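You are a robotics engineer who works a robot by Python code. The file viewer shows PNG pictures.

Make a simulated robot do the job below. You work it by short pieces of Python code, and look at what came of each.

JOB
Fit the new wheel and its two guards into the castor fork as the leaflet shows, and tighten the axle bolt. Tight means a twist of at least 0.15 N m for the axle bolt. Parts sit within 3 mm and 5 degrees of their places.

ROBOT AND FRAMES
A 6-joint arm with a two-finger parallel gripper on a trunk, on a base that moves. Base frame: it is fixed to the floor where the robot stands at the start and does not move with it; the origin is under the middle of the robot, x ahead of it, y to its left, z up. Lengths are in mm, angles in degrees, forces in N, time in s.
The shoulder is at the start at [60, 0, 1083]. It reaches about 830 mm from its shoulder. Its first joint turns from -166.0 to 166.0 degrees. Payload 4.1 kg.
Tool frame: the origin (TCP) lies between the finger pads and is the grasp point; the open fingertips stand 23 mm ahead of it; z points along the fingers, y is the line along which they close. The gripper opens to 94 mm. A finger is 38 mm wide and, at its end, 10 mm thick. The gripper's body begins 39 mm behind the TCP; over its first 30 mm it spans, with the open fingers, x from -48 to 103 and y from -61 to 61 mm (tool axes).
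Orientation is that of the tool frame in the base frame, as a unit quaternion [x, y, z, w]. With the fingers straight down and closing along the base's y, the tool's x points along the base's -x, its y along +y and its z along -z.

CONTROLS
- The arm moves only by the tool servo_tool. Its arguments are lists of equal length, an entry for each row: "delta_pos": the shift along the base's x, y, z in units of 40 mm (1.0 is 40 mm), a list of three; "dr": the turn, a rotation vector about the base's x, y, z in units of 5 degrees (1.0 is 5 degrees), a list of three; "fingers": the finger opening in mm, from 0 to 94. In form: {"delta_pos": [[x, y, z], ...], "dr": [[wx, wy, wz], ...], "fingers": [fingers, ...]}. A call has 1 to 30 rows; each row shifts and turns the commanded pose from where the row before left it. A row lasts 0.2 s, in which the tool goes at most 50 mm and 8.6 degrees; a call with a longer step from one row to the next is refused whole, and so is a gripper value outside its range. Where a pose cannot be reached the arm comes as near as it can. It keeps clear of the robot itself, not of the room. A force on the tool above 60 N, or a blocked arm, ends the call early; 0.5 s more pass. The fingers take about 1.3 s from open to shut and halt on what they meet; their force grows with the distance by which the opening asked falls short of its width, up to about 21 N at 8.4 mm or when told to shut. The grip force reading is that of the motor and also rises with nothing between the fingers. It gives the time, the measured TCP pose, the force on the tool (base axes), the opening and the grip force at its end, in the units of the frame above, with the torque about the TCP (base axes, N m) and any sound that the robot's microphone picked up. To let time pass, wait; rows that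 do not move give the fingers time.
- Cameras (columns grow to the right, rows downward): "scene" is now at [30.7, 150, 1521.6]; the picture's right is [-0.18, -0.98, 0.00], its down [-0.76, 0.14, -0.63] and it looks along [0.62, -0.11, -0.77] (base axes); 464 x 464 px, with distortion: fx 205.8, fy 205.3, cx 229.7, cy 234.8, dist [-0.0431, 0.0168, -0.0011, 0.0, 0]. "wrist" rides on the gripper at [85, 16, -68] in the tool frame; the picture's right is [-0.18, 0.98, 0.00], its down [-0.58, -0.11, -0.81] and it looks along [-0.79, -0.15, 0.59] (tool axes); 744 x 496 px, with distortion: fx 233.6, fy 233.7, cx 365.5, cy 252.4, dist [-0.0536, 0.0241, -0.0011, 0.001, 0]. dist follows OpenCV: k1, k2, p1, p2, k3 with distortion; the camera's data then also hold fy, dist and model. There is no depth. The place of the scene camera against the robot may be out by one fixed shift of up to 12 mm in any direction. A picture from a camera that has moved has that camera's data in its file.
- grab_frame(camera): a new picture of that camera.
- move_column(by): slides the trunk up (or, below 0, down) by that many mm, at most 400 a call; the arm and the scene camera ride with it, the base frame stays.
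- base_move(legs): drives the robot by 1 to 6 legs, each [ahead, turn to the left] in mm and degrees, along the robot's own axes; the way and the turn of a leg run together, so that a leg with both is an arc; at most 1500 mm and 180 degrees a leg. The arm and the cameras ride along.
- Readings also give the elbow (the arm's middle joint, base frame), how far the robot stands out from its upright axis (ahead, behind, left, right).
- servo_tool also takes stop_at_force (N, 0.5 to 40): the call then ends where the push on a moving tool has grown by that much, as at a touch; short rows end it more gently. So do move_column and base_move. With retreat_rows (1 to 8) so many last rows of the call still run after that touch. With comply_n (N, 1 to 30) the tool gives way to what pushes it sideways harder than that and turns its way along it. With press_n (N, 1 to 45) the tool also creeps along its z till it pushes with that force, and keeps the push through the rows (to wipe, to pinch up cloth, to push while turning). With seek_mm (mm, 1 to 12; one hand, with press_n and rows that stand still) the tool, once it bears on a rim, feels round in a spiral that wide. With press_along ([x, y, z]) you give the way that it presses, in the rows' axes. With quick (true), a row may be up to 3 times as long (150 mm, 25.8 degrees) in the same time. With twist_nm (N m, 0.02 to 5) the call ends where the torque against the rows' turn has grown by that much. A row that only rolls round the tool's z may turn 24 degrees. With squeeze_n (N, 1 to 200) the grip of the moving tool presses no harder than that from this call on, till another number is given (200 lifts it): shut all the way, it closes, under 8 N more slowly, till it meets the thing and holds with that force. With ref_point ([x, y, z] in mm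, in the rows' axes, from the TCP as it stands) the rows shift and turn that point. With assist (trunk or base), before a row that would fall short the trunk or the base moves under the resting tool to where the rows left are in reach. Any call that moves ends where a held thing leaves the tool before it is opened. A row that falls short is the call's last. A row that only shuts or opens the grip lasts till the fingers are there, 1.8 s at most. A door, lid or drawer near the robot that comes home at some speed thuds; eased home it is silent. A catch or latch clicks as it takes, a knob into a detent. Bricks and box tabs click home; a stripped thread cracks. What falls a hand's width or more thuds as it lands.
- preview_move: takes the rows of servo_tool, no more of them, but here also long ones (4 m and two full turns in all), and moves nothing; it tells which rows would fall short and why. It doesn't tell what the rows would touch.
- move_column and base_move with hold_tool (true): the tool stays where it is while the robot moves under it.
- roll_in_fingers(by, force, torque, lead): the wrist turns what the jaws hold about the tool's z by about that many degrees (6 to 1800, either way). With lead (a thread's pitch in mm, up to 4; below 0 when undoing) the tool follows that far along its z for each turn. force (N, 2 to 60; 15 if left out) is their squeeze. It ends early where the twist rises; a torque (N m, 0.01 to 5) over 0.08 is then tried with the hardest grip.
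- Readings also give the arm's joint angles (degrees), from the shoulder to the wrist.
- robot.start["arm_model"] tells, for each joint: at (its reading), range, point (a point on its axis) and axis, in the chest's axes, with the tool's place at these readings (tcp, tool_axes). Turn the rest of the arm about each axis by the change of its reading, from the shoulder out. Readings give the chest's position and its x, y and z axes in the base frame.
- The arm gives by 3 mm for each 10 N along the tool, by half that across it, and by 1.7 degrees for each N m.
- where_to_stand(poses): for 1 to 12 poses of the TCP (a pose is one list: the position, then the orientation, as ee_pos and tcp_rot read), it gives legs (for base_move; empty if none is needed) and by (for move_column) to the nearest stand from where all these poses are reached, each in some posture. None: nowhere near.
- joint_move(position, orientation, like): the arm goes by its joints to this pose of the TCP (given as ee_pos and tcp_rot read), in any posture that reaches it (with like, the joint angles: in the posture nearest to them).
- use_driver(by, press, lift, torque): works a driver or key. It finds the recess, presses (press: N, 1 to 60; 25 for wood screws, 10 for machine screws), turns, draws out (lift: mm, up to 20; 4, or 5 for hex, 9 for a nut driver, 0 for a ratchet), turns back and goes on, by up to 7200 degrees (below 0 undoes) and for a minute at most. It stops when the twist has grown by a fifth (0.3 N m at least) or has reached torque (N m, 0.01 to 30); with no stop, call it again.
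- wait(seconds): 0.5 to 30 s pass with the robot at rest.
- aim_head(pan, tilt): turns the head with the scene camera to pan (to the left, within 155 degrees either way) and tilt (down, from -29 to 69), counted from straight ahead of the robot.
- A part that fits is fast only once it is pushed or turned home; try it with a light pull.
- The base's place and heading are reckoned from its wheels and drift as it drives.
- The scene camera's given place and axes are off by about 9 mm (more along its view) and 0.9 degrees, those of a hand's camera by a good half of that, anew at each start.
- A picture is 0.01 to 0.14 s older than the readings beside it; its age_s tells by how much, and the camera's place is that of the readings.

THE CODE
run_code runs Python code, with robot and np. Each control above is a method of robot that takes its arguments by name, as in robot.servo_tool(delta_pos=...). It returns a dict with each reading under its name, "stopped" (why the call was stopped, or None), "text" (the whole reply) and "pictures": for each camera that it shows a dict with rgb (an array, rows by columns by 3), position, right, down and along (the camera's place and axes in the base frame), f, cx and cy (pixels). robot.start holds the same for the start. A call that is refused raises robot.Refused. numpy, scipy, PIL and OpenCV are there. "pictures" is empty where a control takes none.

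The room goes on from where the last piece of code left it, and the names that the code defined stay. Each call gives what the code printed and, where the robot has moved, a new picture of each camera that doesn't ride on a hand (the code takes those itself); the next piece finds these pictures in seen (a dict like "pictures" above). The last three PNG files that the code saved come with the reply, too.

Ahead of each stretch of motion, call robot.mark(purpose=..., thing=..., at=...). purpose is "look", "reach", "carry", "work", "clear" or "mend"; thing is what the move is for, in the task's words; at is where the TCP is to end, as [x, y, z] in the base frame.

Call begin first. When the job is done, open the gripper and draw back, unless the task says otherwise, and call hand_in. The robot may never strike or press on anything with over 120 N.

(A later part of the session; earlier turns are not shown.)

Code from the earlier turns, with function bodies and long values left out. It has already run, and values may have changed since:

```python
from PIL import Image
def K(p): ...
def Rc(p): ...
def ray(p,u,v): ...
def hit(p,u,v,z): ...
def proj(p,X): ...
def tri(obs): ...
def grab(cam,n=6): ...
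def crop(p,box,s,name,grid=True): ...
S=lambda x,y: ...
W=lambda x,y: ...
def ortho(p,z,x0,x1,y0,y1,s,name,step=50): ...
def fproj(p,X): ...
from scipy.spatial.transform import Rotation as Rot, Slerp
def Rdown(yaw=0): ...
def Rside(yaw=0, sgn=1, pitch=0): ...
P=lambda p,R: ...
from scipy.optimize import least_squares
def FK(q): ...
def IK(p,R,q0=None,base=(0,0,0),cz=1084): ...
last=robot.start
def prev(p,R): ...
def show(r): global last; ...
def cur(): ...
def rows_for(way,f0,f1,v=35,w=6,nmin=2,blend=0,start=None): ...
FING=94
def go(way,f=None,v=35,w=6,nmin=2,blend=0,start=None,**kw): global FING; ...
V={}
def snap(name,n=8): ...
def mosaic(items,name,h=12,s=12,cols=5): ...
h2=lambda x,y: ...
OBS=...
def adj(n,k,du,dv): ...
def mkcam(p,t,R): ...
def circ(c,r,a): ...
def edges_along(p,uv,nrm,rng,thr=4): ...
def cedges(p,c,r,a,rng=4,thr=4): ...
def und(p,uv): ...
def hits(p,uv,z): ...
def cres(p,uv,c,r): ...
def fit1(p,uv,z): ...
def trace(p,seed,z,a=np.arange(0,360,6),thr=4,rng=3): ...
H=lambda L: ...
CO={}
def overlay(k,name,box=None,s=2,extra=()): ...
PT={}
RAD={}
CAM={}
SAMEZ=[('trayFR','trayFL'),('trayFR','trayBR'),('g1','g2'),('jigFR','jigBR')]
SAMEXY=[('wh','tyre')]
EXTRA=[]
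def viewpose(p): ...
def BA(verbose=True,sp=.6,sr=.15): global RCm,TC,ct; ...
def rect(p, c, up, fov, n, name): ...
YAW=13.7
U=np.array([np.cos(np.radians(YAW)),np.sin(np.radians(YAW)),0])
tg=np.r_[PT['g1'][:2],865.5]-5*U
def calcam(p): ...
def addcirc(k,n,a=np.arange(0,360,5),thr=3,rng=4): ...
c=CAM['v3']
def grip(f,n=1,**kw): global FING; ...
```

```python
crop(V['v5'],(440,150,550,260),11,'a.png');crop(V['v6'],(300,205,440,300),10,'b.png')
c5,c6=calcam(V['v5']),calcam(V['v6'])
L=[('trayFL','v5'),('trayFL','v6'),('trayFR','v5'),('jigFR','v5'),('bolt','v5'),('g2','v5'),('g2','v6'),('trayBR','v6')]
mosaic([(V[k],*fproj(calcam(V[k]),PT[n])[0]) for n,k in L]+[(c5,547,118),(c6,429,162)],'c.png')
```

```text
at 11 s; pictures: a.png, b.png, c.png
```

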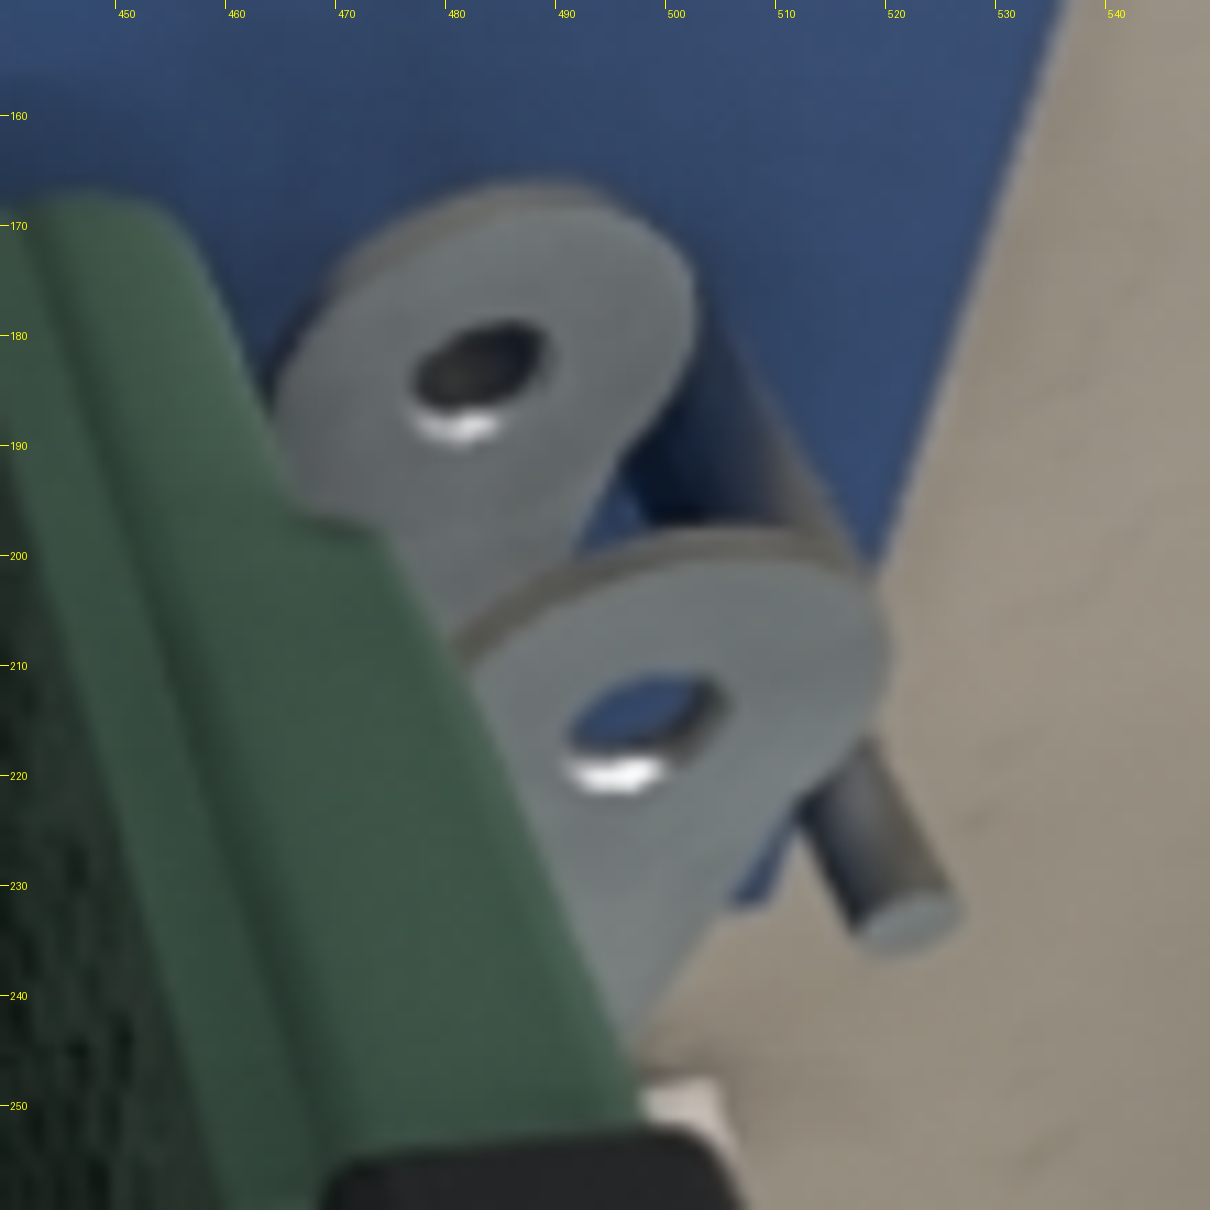

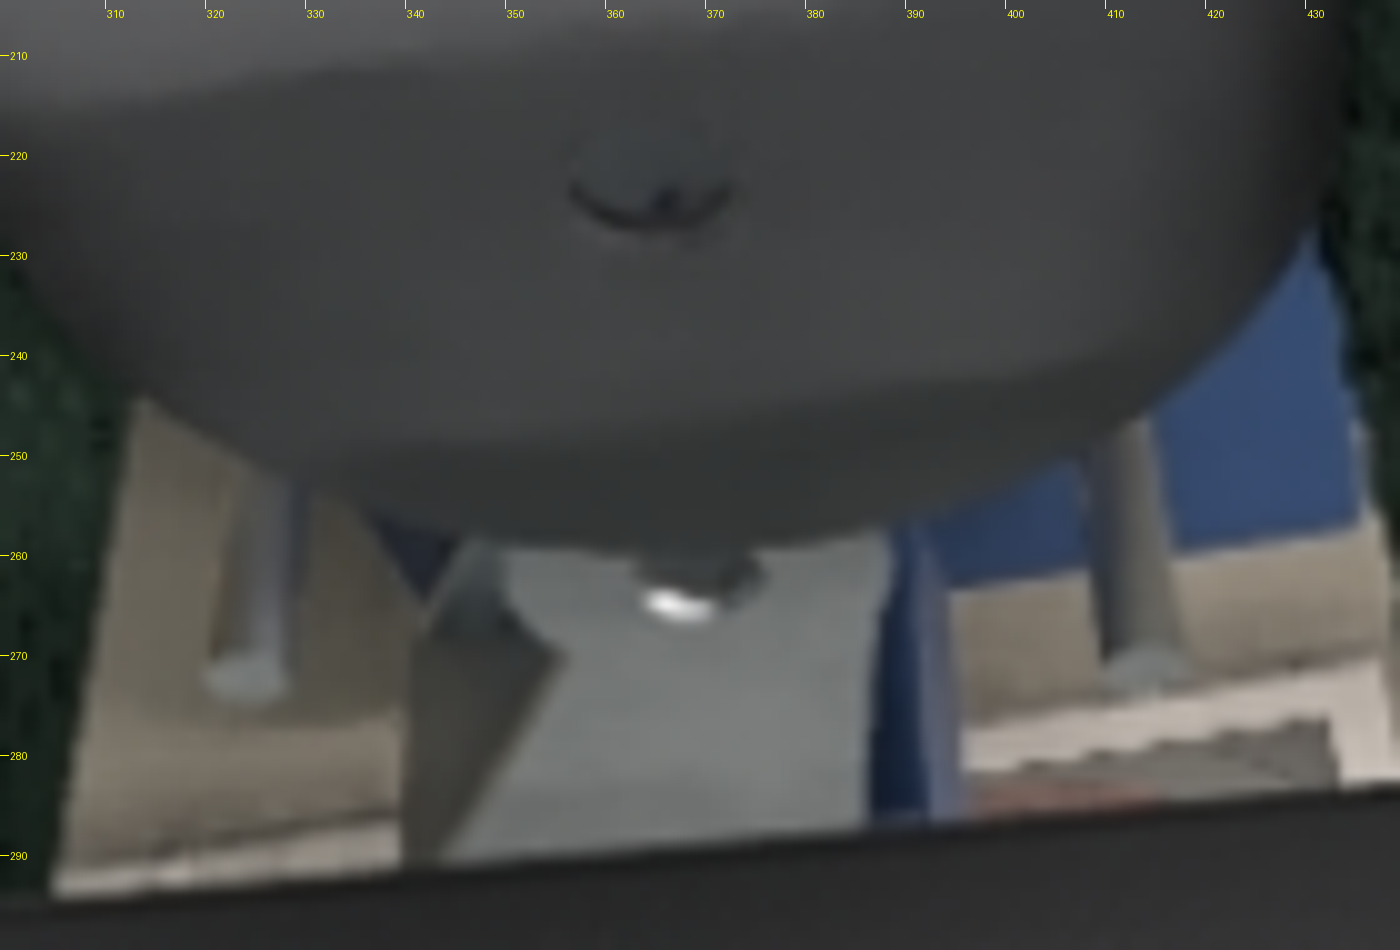

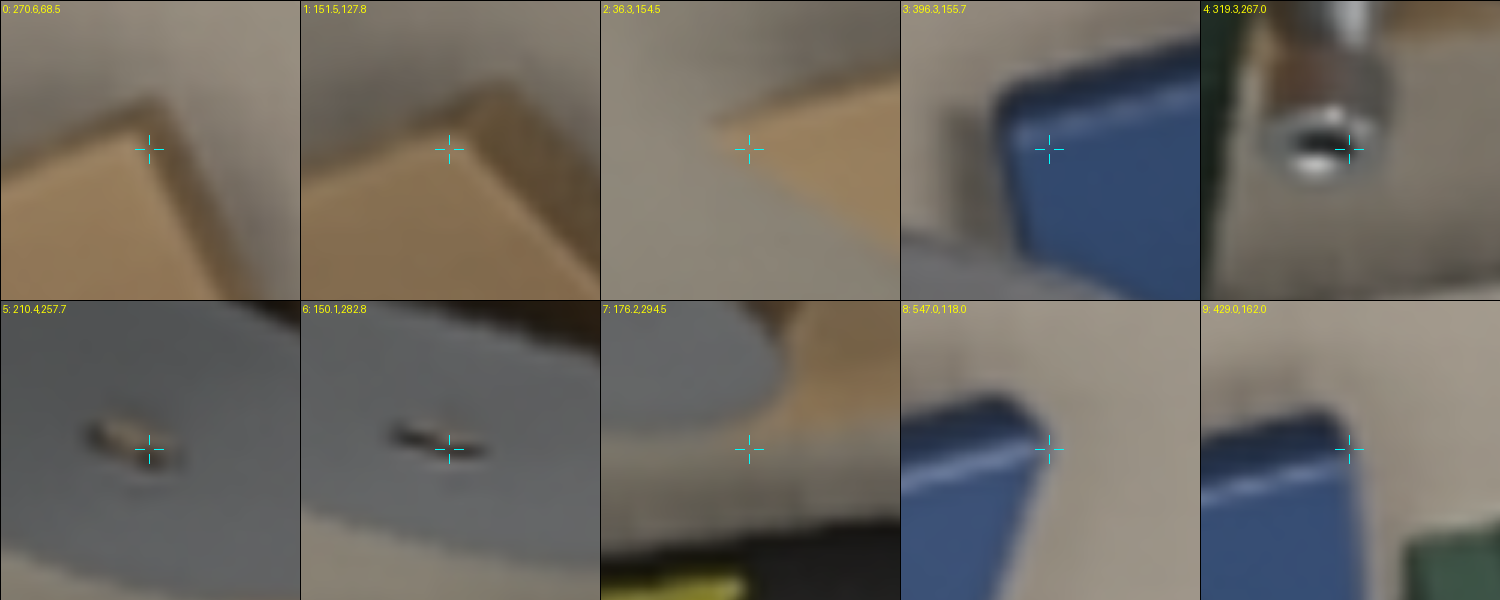

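```python
OBS['trayFL'].update(v5=(269.8,66.8),v6=(152,126.3));OBS['trayFR']['v5']=(33,152.7);OBS['jigFR']['v5']=(393.2,154.3);OBS['bolt']['v5']=(316.9,267.3);OBS['g2'].update(v5=(209.2,257.6),v6=(149,282.5))
OBS['jigFL']={'v5':(547,117.3),'v6':(429,162.3)};SAMEZ.append(('jigFR','jigFL'))
OBS['up']={'v5':(498.4,216.1),'v6':(369.4,262.5)}
OBS['lo']={'v5':(483.2,184.3),'v1':(744.5,159.5)};SAMEXY.append(('up','lo'))
OBS['tallR']={'v0':(718,139.5),'v1':(666.3,205.3),'v6':(324,272.2)}
OBS['tallL']={'v5':(522.2,233.6),'v6':(414.2,271.4)};SAMEZ.append(('tallR','tallL'))
addcirc('v5','wh',thr=1.5);addcirc('v6','wh',thr=1.5)
BA()
d=PT['tallL']-PT['tallR'];print('yaw',np.degrees(np.arctan2(-d[0],d[1])),np.linalg.norm((PT['tallL']-PT['up'])[:2]),np.linalg.norm((PT['tallR']-PT['up'])[:2]))
for n,uv in dict(tallR=(624.5,170.3),shortR=(641.5,167),tallL=(702,168.5),shortL=(714,156)).items(): print(n,hit(CAM['v1'],*uv,PT['jigFR'][2]))
def disc_in_tool(p,c0,r,a=np.arange(0,360,5),rng=4,thr=3):
    c=mkcam(p,TC,RCm);e=cedges(c,c0,r,a,rng,thr)
    def cam(x): R=Rot.from_rotvec([x[3],x[4],0],degrees=True).inv();return mkcam(p,R.apply(TC-x[:3]),R*RCm)
    s=least_squares(lambda x:cres(cam(x),e,np.zeros(3),r),np.r_[c0,0,0],loss='soft_l1',f_scale=.2)
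    e=cedges(cam(s.x),np.zeros(3),r,a,2,thr)
    s=least_squares(lambda x:cres(cam(x),e,np.zeros(3),r),s.x,loss='soft_l1',f_scale=.2);print('disc in tool',s.x,len(e),s.fun.std());return s.x
for k in('v3','v4','v5','v6'):gx=disc_in_tool(V[k],np.array([-3.5,0,16]),36)
```

```text
circle [539.94  91.6  871.32] 21.04 72 0.15
  circle [539.32  93.06 871.32] 21.0 69 0.2
cost 55.7 mount [ 0.98  1.05 -0.43  0.1  -0.28  0.03 17.95] +- [0.43 0.23 0.45 0.07 0.1  0.1  0.34]
v0 [ 0.23  0.02  0.32  0.   -0.15  0.1 ] vs reading [-0.46  1.12  1.11] [ 0.07 -0.09  0.05]
v1 [ 0.22 -0.27  0.01 -0.04 -0.08 -0.17] vs reading [ 0.26 -0.76  0.28] [ 0.02  0.02 -0.1 ]
v2 [-0.27 -0.18 -0.19  0.    0.01  0.03] vs reading [ 0.97 -0.38  0.4 ] [-0.11 -0.16  0.01]
v3 [-0.56  0.22 -0.22  0.03  0.08 -0.03] vs reading [-0.05 -0.33 -0.16] [-0.02  0.27  0.  ]
v5 [ 0.23  0.55 -0.29  0.06  0.02  0.07] vs reading [ 0.11 -0.52 -1.64] [-0.    0.19  0.02]
v6 [ 0.11 -0.31  0.38 -0.    0.08  0.02] vs reading [ 1.21 -0.58  1.15] [ 0.03  0.02 -0.04]
blk1 [619.32 131.27 858.97] +- [2.38 3.09 2.61]  [0.4, 0.1]
blk2 [610.69 159.92 858.08] +- [1.53 2.36 1.77]  [0.5, 0.2]
bolt [629.59 152.1  881.34] +- [0.79 0.64 0.71]  [0.2, 0.1, 0.3]
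g1 [571.56 -29.62 849.42] +- [0.59 0.35 0.62] 35.99 [0.5, 0.4]
g2 [666.2   -1.2  849.44] +- [0.72 0.44 0.62] 36.0 [0.4, 1.0, 0.3, 0.5]
jigBR [661.62 276.06 824.1 ] +- [1.12 1.23 0.86]  [0.1, 0.6, 0.2]
jigFL [479.93 347.9  824.1 ] +- [0.84 0.8  0.86]  [0.3, 0.3]
jigFR [521.44 227.22 824.1 ] +- [0.75 0.66 0.85]  [0.5, 0.2, 0.4]
lo [517.26 298.07 867.52] +- [0.79 0.62 0.81]  [0.4, 0.6]
tab [ 588.71 -304.16  814.49] +- [1.7  1.69 2.21]  [0.2, 0.1]
tallL [548.97 341.69 890.92] +- [1.08 0.79 0.72]  [0.1, 0.1]
tallR [553.8  258.59 890.92] +- [0.79 0.61 0.71]  [0.4, 0.2, 0.5]
trayBR [757.73 -30.87 824.44] +- [1.47 0.77 0.69]  [0.2, 0.1]
trayFL [458.98 130.21 824.44] +- [0.56 0.44 0.68]  [0.4, 0.2, 0.2, 0.1]
trayFR [ 539.94 -105.62  824.44] +- [0.63 0.5  0.69]  [0.6, 0.1, 0.6, 0.3, 0.6]
tyre [539.91  92.85 870.9 ] +- [0.55 0.36 0.59] 48.69 []
up [517.25 298.08 903.57] +- [0.79 0.61 0.75]  [0.2, 0.1]
wh [539.9   92.85 871.41] +- [0.55 0.35 0.57] 20.96 []
yaw 3.3254538414343036 53.93020587304171 53.80438761192609
tallR [556.52 264.98 824.1 ]
shortR [551.27 280.24 824.1 ]
tallL [550.97 349.6  824.1 ]
shortL [536.31 341.14 824.1 ]
disc in tool [-2.94  1.14 16.04 -0.08  0.44] 72 0.323346275396288
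disc in tool [-2.75 -0.06 15.85 -0.09 -0.02] 72 0.4969036014316053
disc in tool [-2.89 -0.19 16.17 -0.1  -0.51] 68 0.5339211194283636
disc in tool [-2.7  -0.19 15.97 -0.27 -0.46] 71 0.43754712611519153
at 11 s; pictures: none, as the robot has not moved
```

```python
YAW=11;U=np.array([np.cos(np.radians(YAW)),np.sin(np.radians(YAW)),0]);AX=np.r_[PT['lo'][:2],0]
Z=np.array([0,0,1.])
robot.mark(purpose='carry',thing='first guard',at=(AX-2.8*U+885*Z).tolist())
go([(AX-63*U+902*Z,Rdown(YAW)),(AX-55*U+893*Z,None)],v=15);snap('v7')
crop(V['v7'],(290,205,450,305),9,'a.png');print(calcam(V['v7'])['tt'],AX-55*U+893*Z)
```

```text
t 12.6 stop: None pos [464.7, 287.4, 894.7] rot [-0.097, 0.995, -0.001, 0.0] F [0.4, 0.0, 0.2] M [-0.01, -0.02, 0.02] w 71.2 gf 12.1 q [-35.4, 42.3, 0.0, 93.9, -0.1, 43.9, 24.4] chest [-0.6, -0.1, 1084.5]
   > joints allow a turn about the tool's z of: [140.0, -190.0]
[464.06 286.66 895.14] [463.27 287.58 893.  ]
at 13 s; pictures: scene, v7.png, a.png
```

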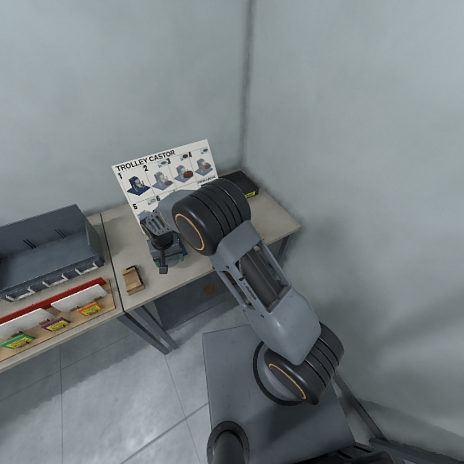

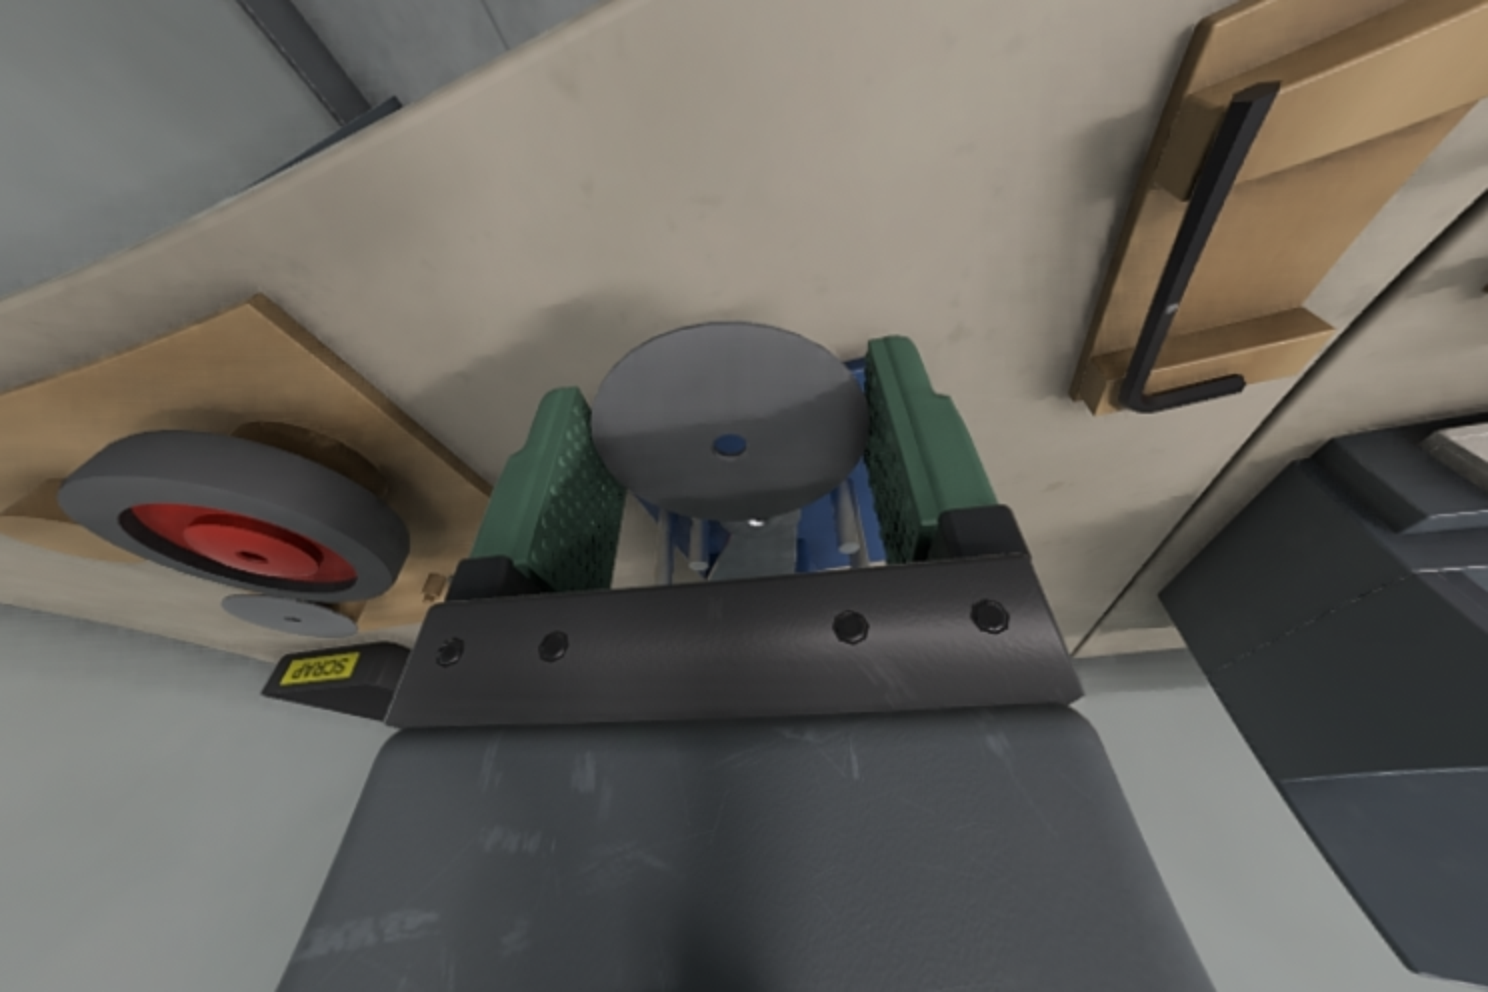

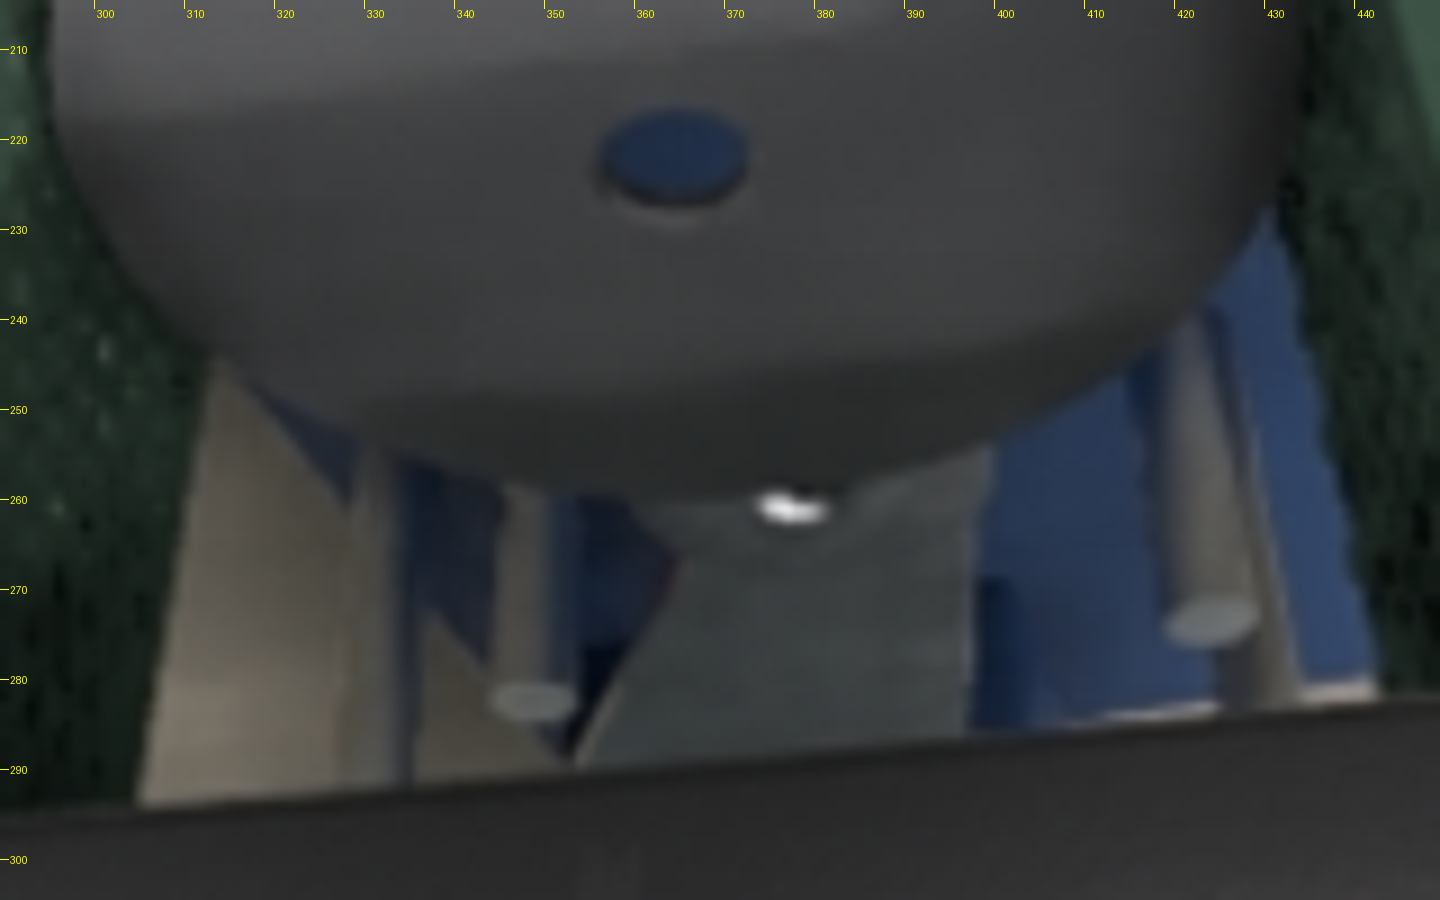

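```python
c7=calcam(V['v7'])
print(fproj(c7,PT['lo']),fproj(c7,PT['lo']+4.5*U))
for z in(867,868,869,870,871,872):
    a=hit(c7,348.8,282.5,z)-PT['lo'];b=hit(c7,424.2,273.4,z)-PT['lo'];print(z,a,b,np.linalg.norm(a[:2]),np.linalg.norm(b[:2]),np.degrees(np.arctan2(a[1],a[0])),np.degrees(np.arctan2(b[1],b[0])))
A_=np.arange(0,360,10.)
overlay(c7,'a.png',(290,205,450,305),9,[fproj(c7,circ(PT['lo'],4.5,A_)),fproj(c7,circ(PT['lo'],14,A_))])
overlay(c7,'b.png',(10,190,240,330),6,[fproj(c7,circ(PT['tyre'],48.7,A_)),fproj(c7,circ(PT['tyre']-28*Z,48.7,A_[A_<240])),fproj(c7,circ(PT['wh'],21,A_)),fproj(c7,circ(np.r_[PT['wh'][:2],824.4],30,A_))])
overlay(CAM['v5'],'c.png',(440,150,550,260),8,[fproj(CAM['v5'],circ(PT[n]-dz*Z,r,A_)) for n in('lo','up') for r,dz in((4.5,0),(13,0),(13,3))])
```

```text
[[379.5  258.07]] [[380.32 261.43]]
867 [ 38.23 -24.47  -0.52] [22.45 37.72 -0.52] 45.39309851504626 43.894442531901355 -32.61617082634519 59.243506007527444
868 [ 36.4  -24.33   0.48] [20.78 37.22  0.48] 43.7858473767521 42.627425867856374 -33.757343112281085 60.828641293695476
869 [ 34.57 -24.19   1.48] [19.11 36.72  1.48] 42.197284894548346 41.395018427344276 -34.984954903928234 62.50951346048513
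870 [ 32.74 -24.06   2.48] [17.44 36.22  2.48] 40.62960323103166 40.20040333912255 -36.30794804690508 64.2918968867663
871 [ 30.91 -23.92   3.48] [15.77 35.72  3.48] 39.085315007280684 39.04704944299218 -37.73629882743598 66.18149599017363
872 [ 29.08 -23.78   4.48] [14.1  35.22  4.48] 37.567305253286214 37.93872000115716 -39.28110874451832 68.18378646506878
at 13 s; pictures: a.png, b.png, c.png
```

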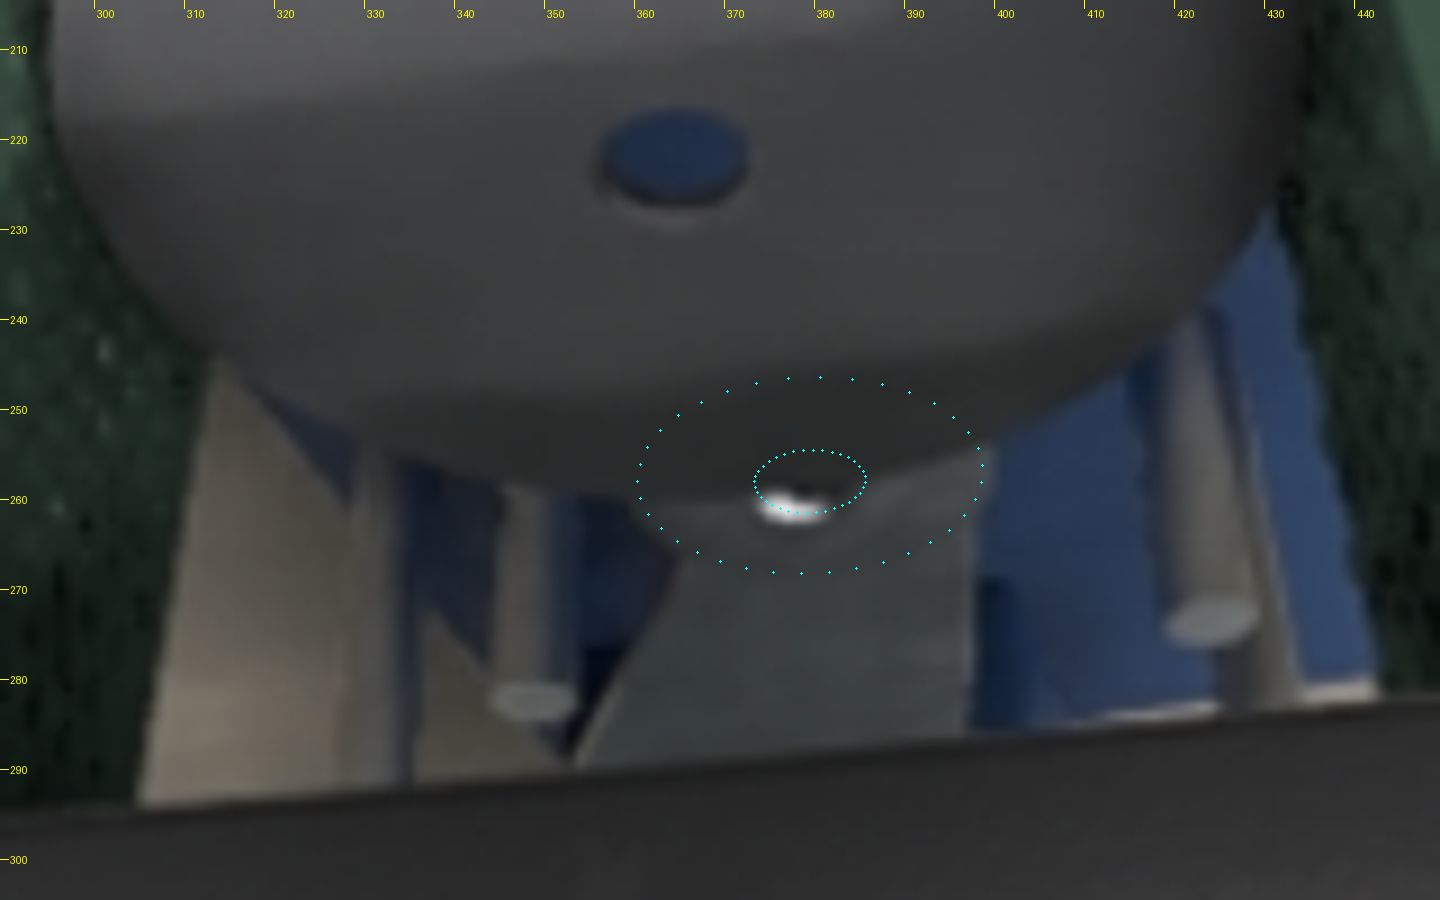

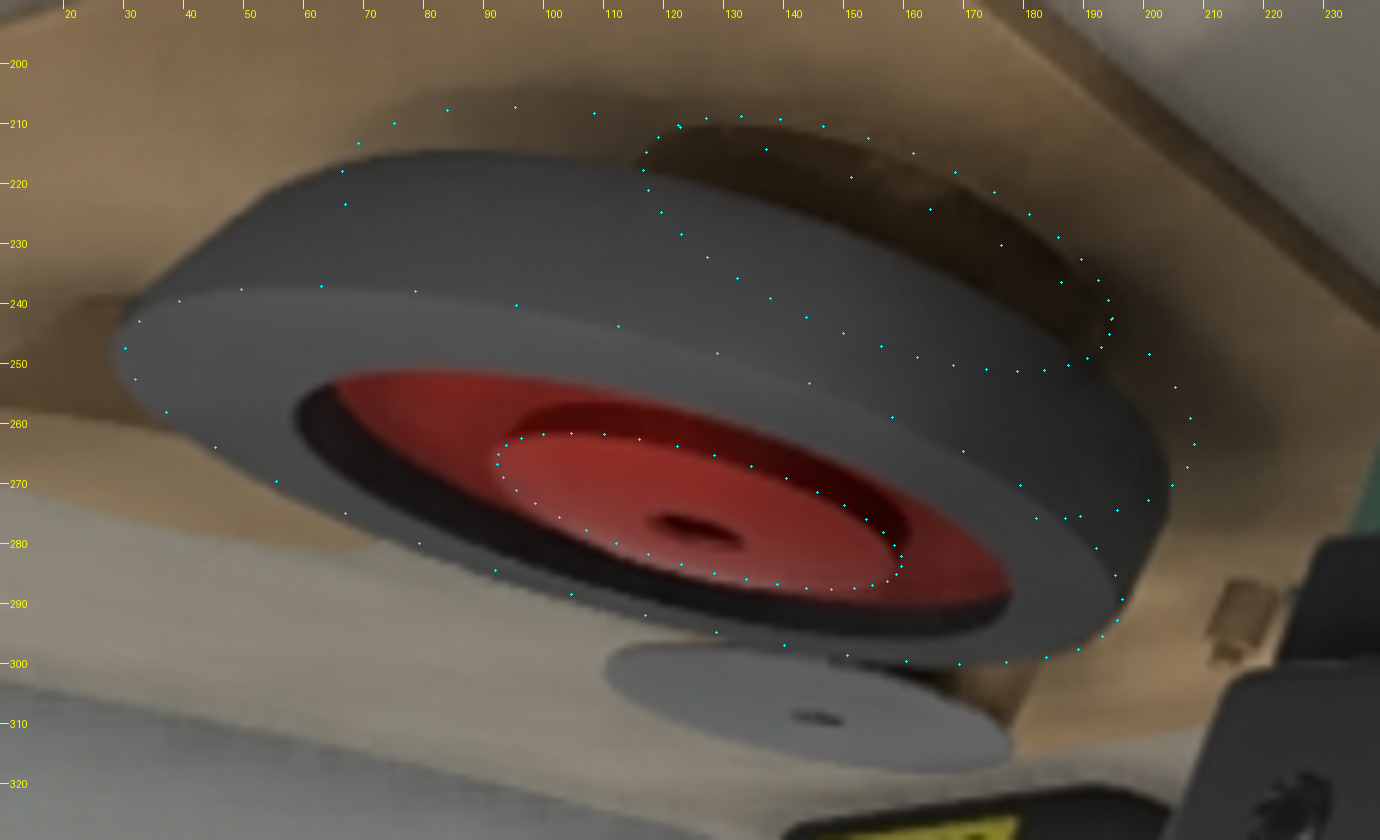

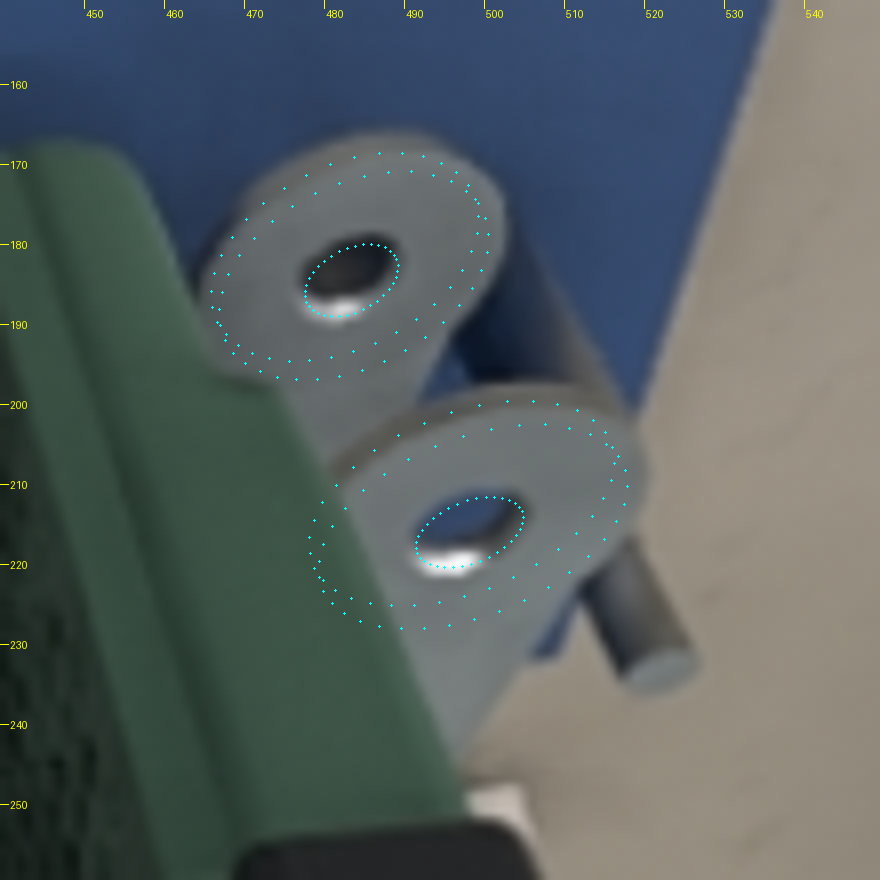

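```python
QQ=dict(v0=robot.start['joint angles'],v1=[7.5,23,0,104.8,-.1,52.1,-22.4],v2=[3.1,45.9,0,82.6,.3,51.7,-13.6],v3=[3.4,47.5,0,90.3,-.3,41.7,-16.5],v5=[-25,32.3,0,99.1,-.2,48.6,11.3],v6=[-36.4,36.9,0,95.4,.2,47.5,22.5])
for k,q in QQ.items(): print(k,FK(q)[0]+[-.6,-.3,1084.5]-CAM[k]['tt'],V[k]['tcp']-CAM[k]['tt'])
def cur():
    p=robot.grab_frame(camera='wrist')['pictures']['wrist'];tt,Rt=viewpose(p)
    return .6*tt+.4*np.array(last['ee_pos']),Rot.concatenate([Rt,Rot.from_quat(last['tcp_rot'])]).mean([.6,.4])
def snap(name,n=8,save=True):
    p=grab('wrist',n);p['tcp'],p['R']=np.array(last['ee_pos'],float),Rot.from_quat(last['tcp_rot']);p['w']=last['grip_width'];p['q']=last['joint angles'];V[name]=p
    if save: Image.fromarray(p['rgb']).resize((1488,992),Image.BICUBIC).save(name+'.png')
    return p
def rel(d,n=2,f=None,dr=(0,0,0),**kw):
    global FING
    if f is not None:FING=f
    return show(robot.servo_tool(delta_pos=[(np.array(d,float)/40/n).tolist()]*n,dr=[(np.array(dr,float)/5/n).tolist()]*n,fingers=[FING]*n,**kw))
YAW=12;U=np.array([np.cos(np.radians(YAW)),np.sin(np.radians(YAW)),0])
go([(AX-20*U+891*Z,Rdown(YAW)),(AX-7*U+888.5*Z,None)],v=15)
rel([0,0,-4.5],n=8,stop_at_force=1.5);snap('v8',save=False);print(cur()[0])
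crop(V['v8'],(280,140,450,305),8,'a.png');disc_in_tool(V['v8'],np.array([-2.8,0,16]),36)
```

```text
v0 [-0.12 -0.05  1.88] [ 0.46 -1.12 -1.11]
v1 [-0.29 -0.19  2.04] [-0.26  0.76 -0.28]
v2 [-0.27  0.23  2.04] [-0.97  0.38 -0.4 ]
v3 [-1.1   0.26  1.21] [0.05 0.33 0.16]
v5 [-0.88  0.48  2.41] [-0.11  0.52  1.64]
v6 [-1.07  0.47  2.38] [-1.21  0.58 -1.15]
t 14.2 stop: None pos [510.1, 297.7, 889.6] rot [-0.101, 0.995, -0.001, 0.0] F [-0.1, 0.2, -0.9] M [-0.02, 0.0, 0.02] w 71.2 gf 12.4 q [-33.4, 49.5, 0.0, 81.1, -0.1, 49.4, 21.9] chest [-0.5, -0.1, 1084.5]
   > joints allow a turn about the tool's z of: [150.0, -190.0]
t 16.1 stop: stopped in row 7: the force on the tool changed by as much as was asked; the commanded pose now lies on the row's line, as far along as the tool got pos [509.6, 296.8, 886.3] rot [-0.101, 0.995, -0.001, 0.001] F [0.7, -0.1, 0.4] M [-0.02, -0.01, 0.0] w 71.2 gf 11.9 q [-33.4, 49.8, 0.0, 81.3, -0.1, 48.9, 21.8] chest [-0.6, -0.2, 1084.5]
   > joints allow a turn about the tool's z of: [150.0, -190.0]
   > stopped in row 7: the force on the tool changed by as much as was asked; the commanded pose now lies on the row's line, as far along as the tool got
[509.97 296.83 886.13]
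disc in tool [-2.84 -0.11 16.03 -0.07 -0.43] 70 0.4903147503152391
at 16 s; pictures: scene, a.png
```

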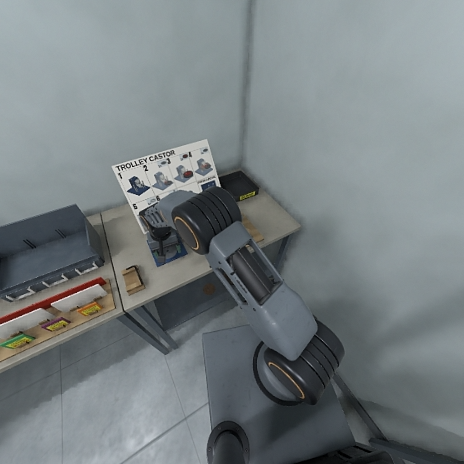

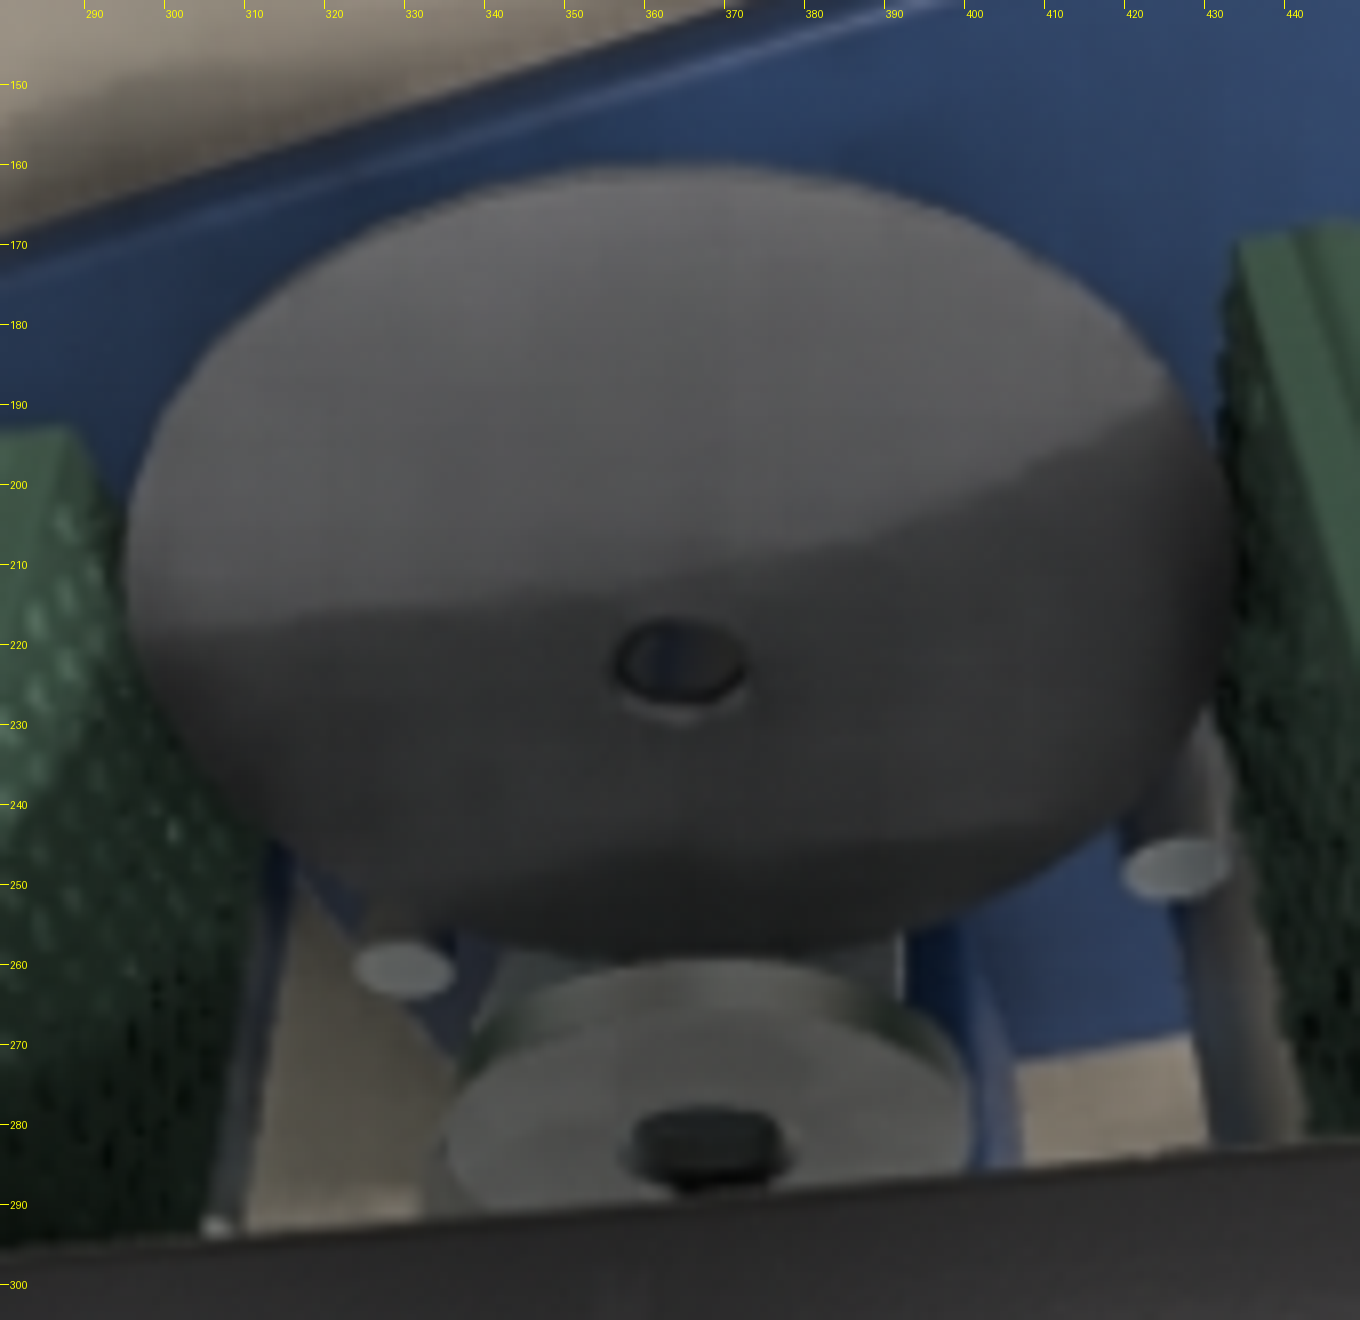

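```python
OBS['shR']={'v7':(348.8,282.5),'v8':(330,260.6)};OBS['shL']={'v7':(424.2,273.4),'v8':(426.6,248)};SAMEZ.append(('shR','shL'))
OBS['up']['v8']=(367.8,284.0);OBS['lo']['v7']=(379.4,258.4)
addcirc('v7','wh',thr=1.5);OBS['g2']['v7']=(145.6,309.3)
PT['shR']=PT['lo']+[32,-24,2.8];PT['shL']=PT['lo']+[17,36,2.8]
EXTRA.append(lambda P,R:[(np.linalg.norm((P[n]-P['lo'])[:2])-40.1)/.3 for n in('shR','shL')])
BA()
c=CAM['v8'];print({n:c['Rt'].inv().apply(PT[n]-c['tt']) for n in('lo','up','shR','shL')})
```

```text
circle [541.02  90.85 871.41] 21.37 47 0.29
cost 69.5 mount [ 0.86  0.95 -0.51  0.04 -0.23  0.02 17.91] +- [0.43 0.22 0.46 0.07 0.09 0.09 0.35]
v0 [ 0.22 -0.08  0.35 -0.01 -0.18  0.08] vs reading [-0.47  1.02  1.14] [ 0.05 -0.11  0.03]
v1 [ 0.23 -0.27  0.04 -0.04 -0.1  -0.19] vs reading [ 0.27 -0.76  0.3 ] [ 0.02 -0.   -0.12]
v2 [-0.26 -0.11 -0.25 -0.01 -0.01 -0.  ] vs reading [ 0.98 -0.31  0.33] [-0.12 -0.18 -0.02]
v3 [-0.6   0.33 -0.28  0.02  0.05 -0.04] vs reading [-0.09 -0.22 -0.22] [-0.03  0.25  0.  ]
v5 [ 0.27  0.82 -0.11  0.04 -0.01  0.03] vs reading [ 0.15 -0.25 -1.46] [-0.02  0.16 -0.02]
v6 [ 0.13 -0.06  0.64  0.    0.04 -0.  ] vs reading [ 1.24 -0.32  1.41] [ 0.04 -0.01 -0.06]
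v7 [ 0.15 -0.    0.1   0.14  0.19  0.16] vs reading [-0.49 -0.75  0.53] [0.23 0.31 0.07]
v8 [-0.2  -0.54 -0.43 -0.01 -0.01 -0.01] vs reading [ 0.41 -0.49 -0.71] [-0.05  0.17  0.07]
blk1 [619.57 131.6  858.81] +- [2.36 3.09 2.6 ]  [0.4, 0.1]
blk2 [610.91 160.24 857.97] +- [1.5  2.36 1.76]  [0.5, 0.2]
bolt [629.79 152.32 881.28] +- [0.75 0.62 0.69]  [0.2, 0.1, 0.2]
g1 [571.61 -29.48 849.3 ] +- [0.58 0.35 0.6 ] 36.0 [0.5, 0.4]
g2 [666.24  -1.09 849.32] +- [0.69 0.42 0.6 ] 36.0 [0.4, 1.0, 0.3, 0.4, 0.7]
jigBR [661.78 276.3  824.13] +- [1.05 1.2  0.81]  [0.1, 0.6, 0.3]
jigFL [480.1  348.37 824.14] +- [0.77 0.69 0.81]  [0.3, 0.3]
jigFR [521.53 227.56 824.14] +- [0.7  0.61 0.81]  [0.5, 0.2, 0.4]
lo [517.33 298.33 867.7 ] +- [0.7  0.41 0.68]  [0.4, 0.6, 0.1]
shL [534.54 334.57 869.91] +- [0.77 0.48 0.67]  [0.1, 0.0]
shR [549.57 274.5  869.91] +- [0.73 0.45 0.67]  [0.1, 0.1]
tab [ 588.7  -304.11  814.15] +- [1.7  1.69 2.21]  [0.2, 0.1]
tallL [549.2  342.05 891.03] +- [1.02 0.69 0.68]  [0.1, 0.1]
tallR [553.93 258.85 891.03] +- [0.73 0.55 0.68]  [0.4, 0.3, 0.5]
trayBR [757.51 -30.78 824.4 ] +- [1.43 0.75 0.66]  [0.2, 0.1]
trayFL [459.01 130.51 824.4 ] +- [0.54 0.41 0.65]  [0.4, 0.2, 0.2, 0.2]
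trayFR [ 539.92 -105.45  824.4 ] +- [0.63 0.49 0.65]  [0.5, 0.0, 0.5, 0.3, 0.7]
tyre [540.02  93.07 870.85] +- [0.53 0.34 0.55] 48.74 []
up [517.32 298.34 903.99] +- [0.71 0.41 0.64]  [0.3, 0.3, 0.2]
wh [540.01  93.08 871.35] +- [0.53 0.33 0.54] 20.99 []
{'lo': array([-7.6 ,  0.53, 17.88]), 'up': array([ -7.55,   0.46, -18.42]), 'shR': array([-34.35, -29.32,  15.71]), 'shL': array([-31.77,  32.54,  15.56])}
at 16 s; pictures: none, as the robot has not moved
```

```python
d=c['Rt'].apply([-5.0,.6,0]);d[2]=0
rel(d,n=6,stop_at_force=3);snap('v9',save=False);print(cur()[0])
crop(V['v9'],(280,140,450,305),8,'a.png');disc_in_tool(V['v9'],np.array([-2.8,0,16]),36)
```

```text
t 17.6 stop: None pos [514.6, 299.0, 884.4] rot [-0.101, 0.995, -0.001, 0.001] F [-0.1, -0.3, 0.0] M [-0.03, 0.04, 0.02] w 71.2 gf 12.6 q [-33.3, 50.7, 0.0, 79.7, -0.1, 49.7, 21.7] chest [-0.6, -0.2, 1084.5]
   > joints allow a turn about the tool's z of: [150.0, -190.0]
[514.88 298.18 885.1 ]
disc in tool [-2.93 -0.14 16.09 -0.01 -0.46] 70 0.5746829222534514
at 18 s; pictures: scene, a.png
```

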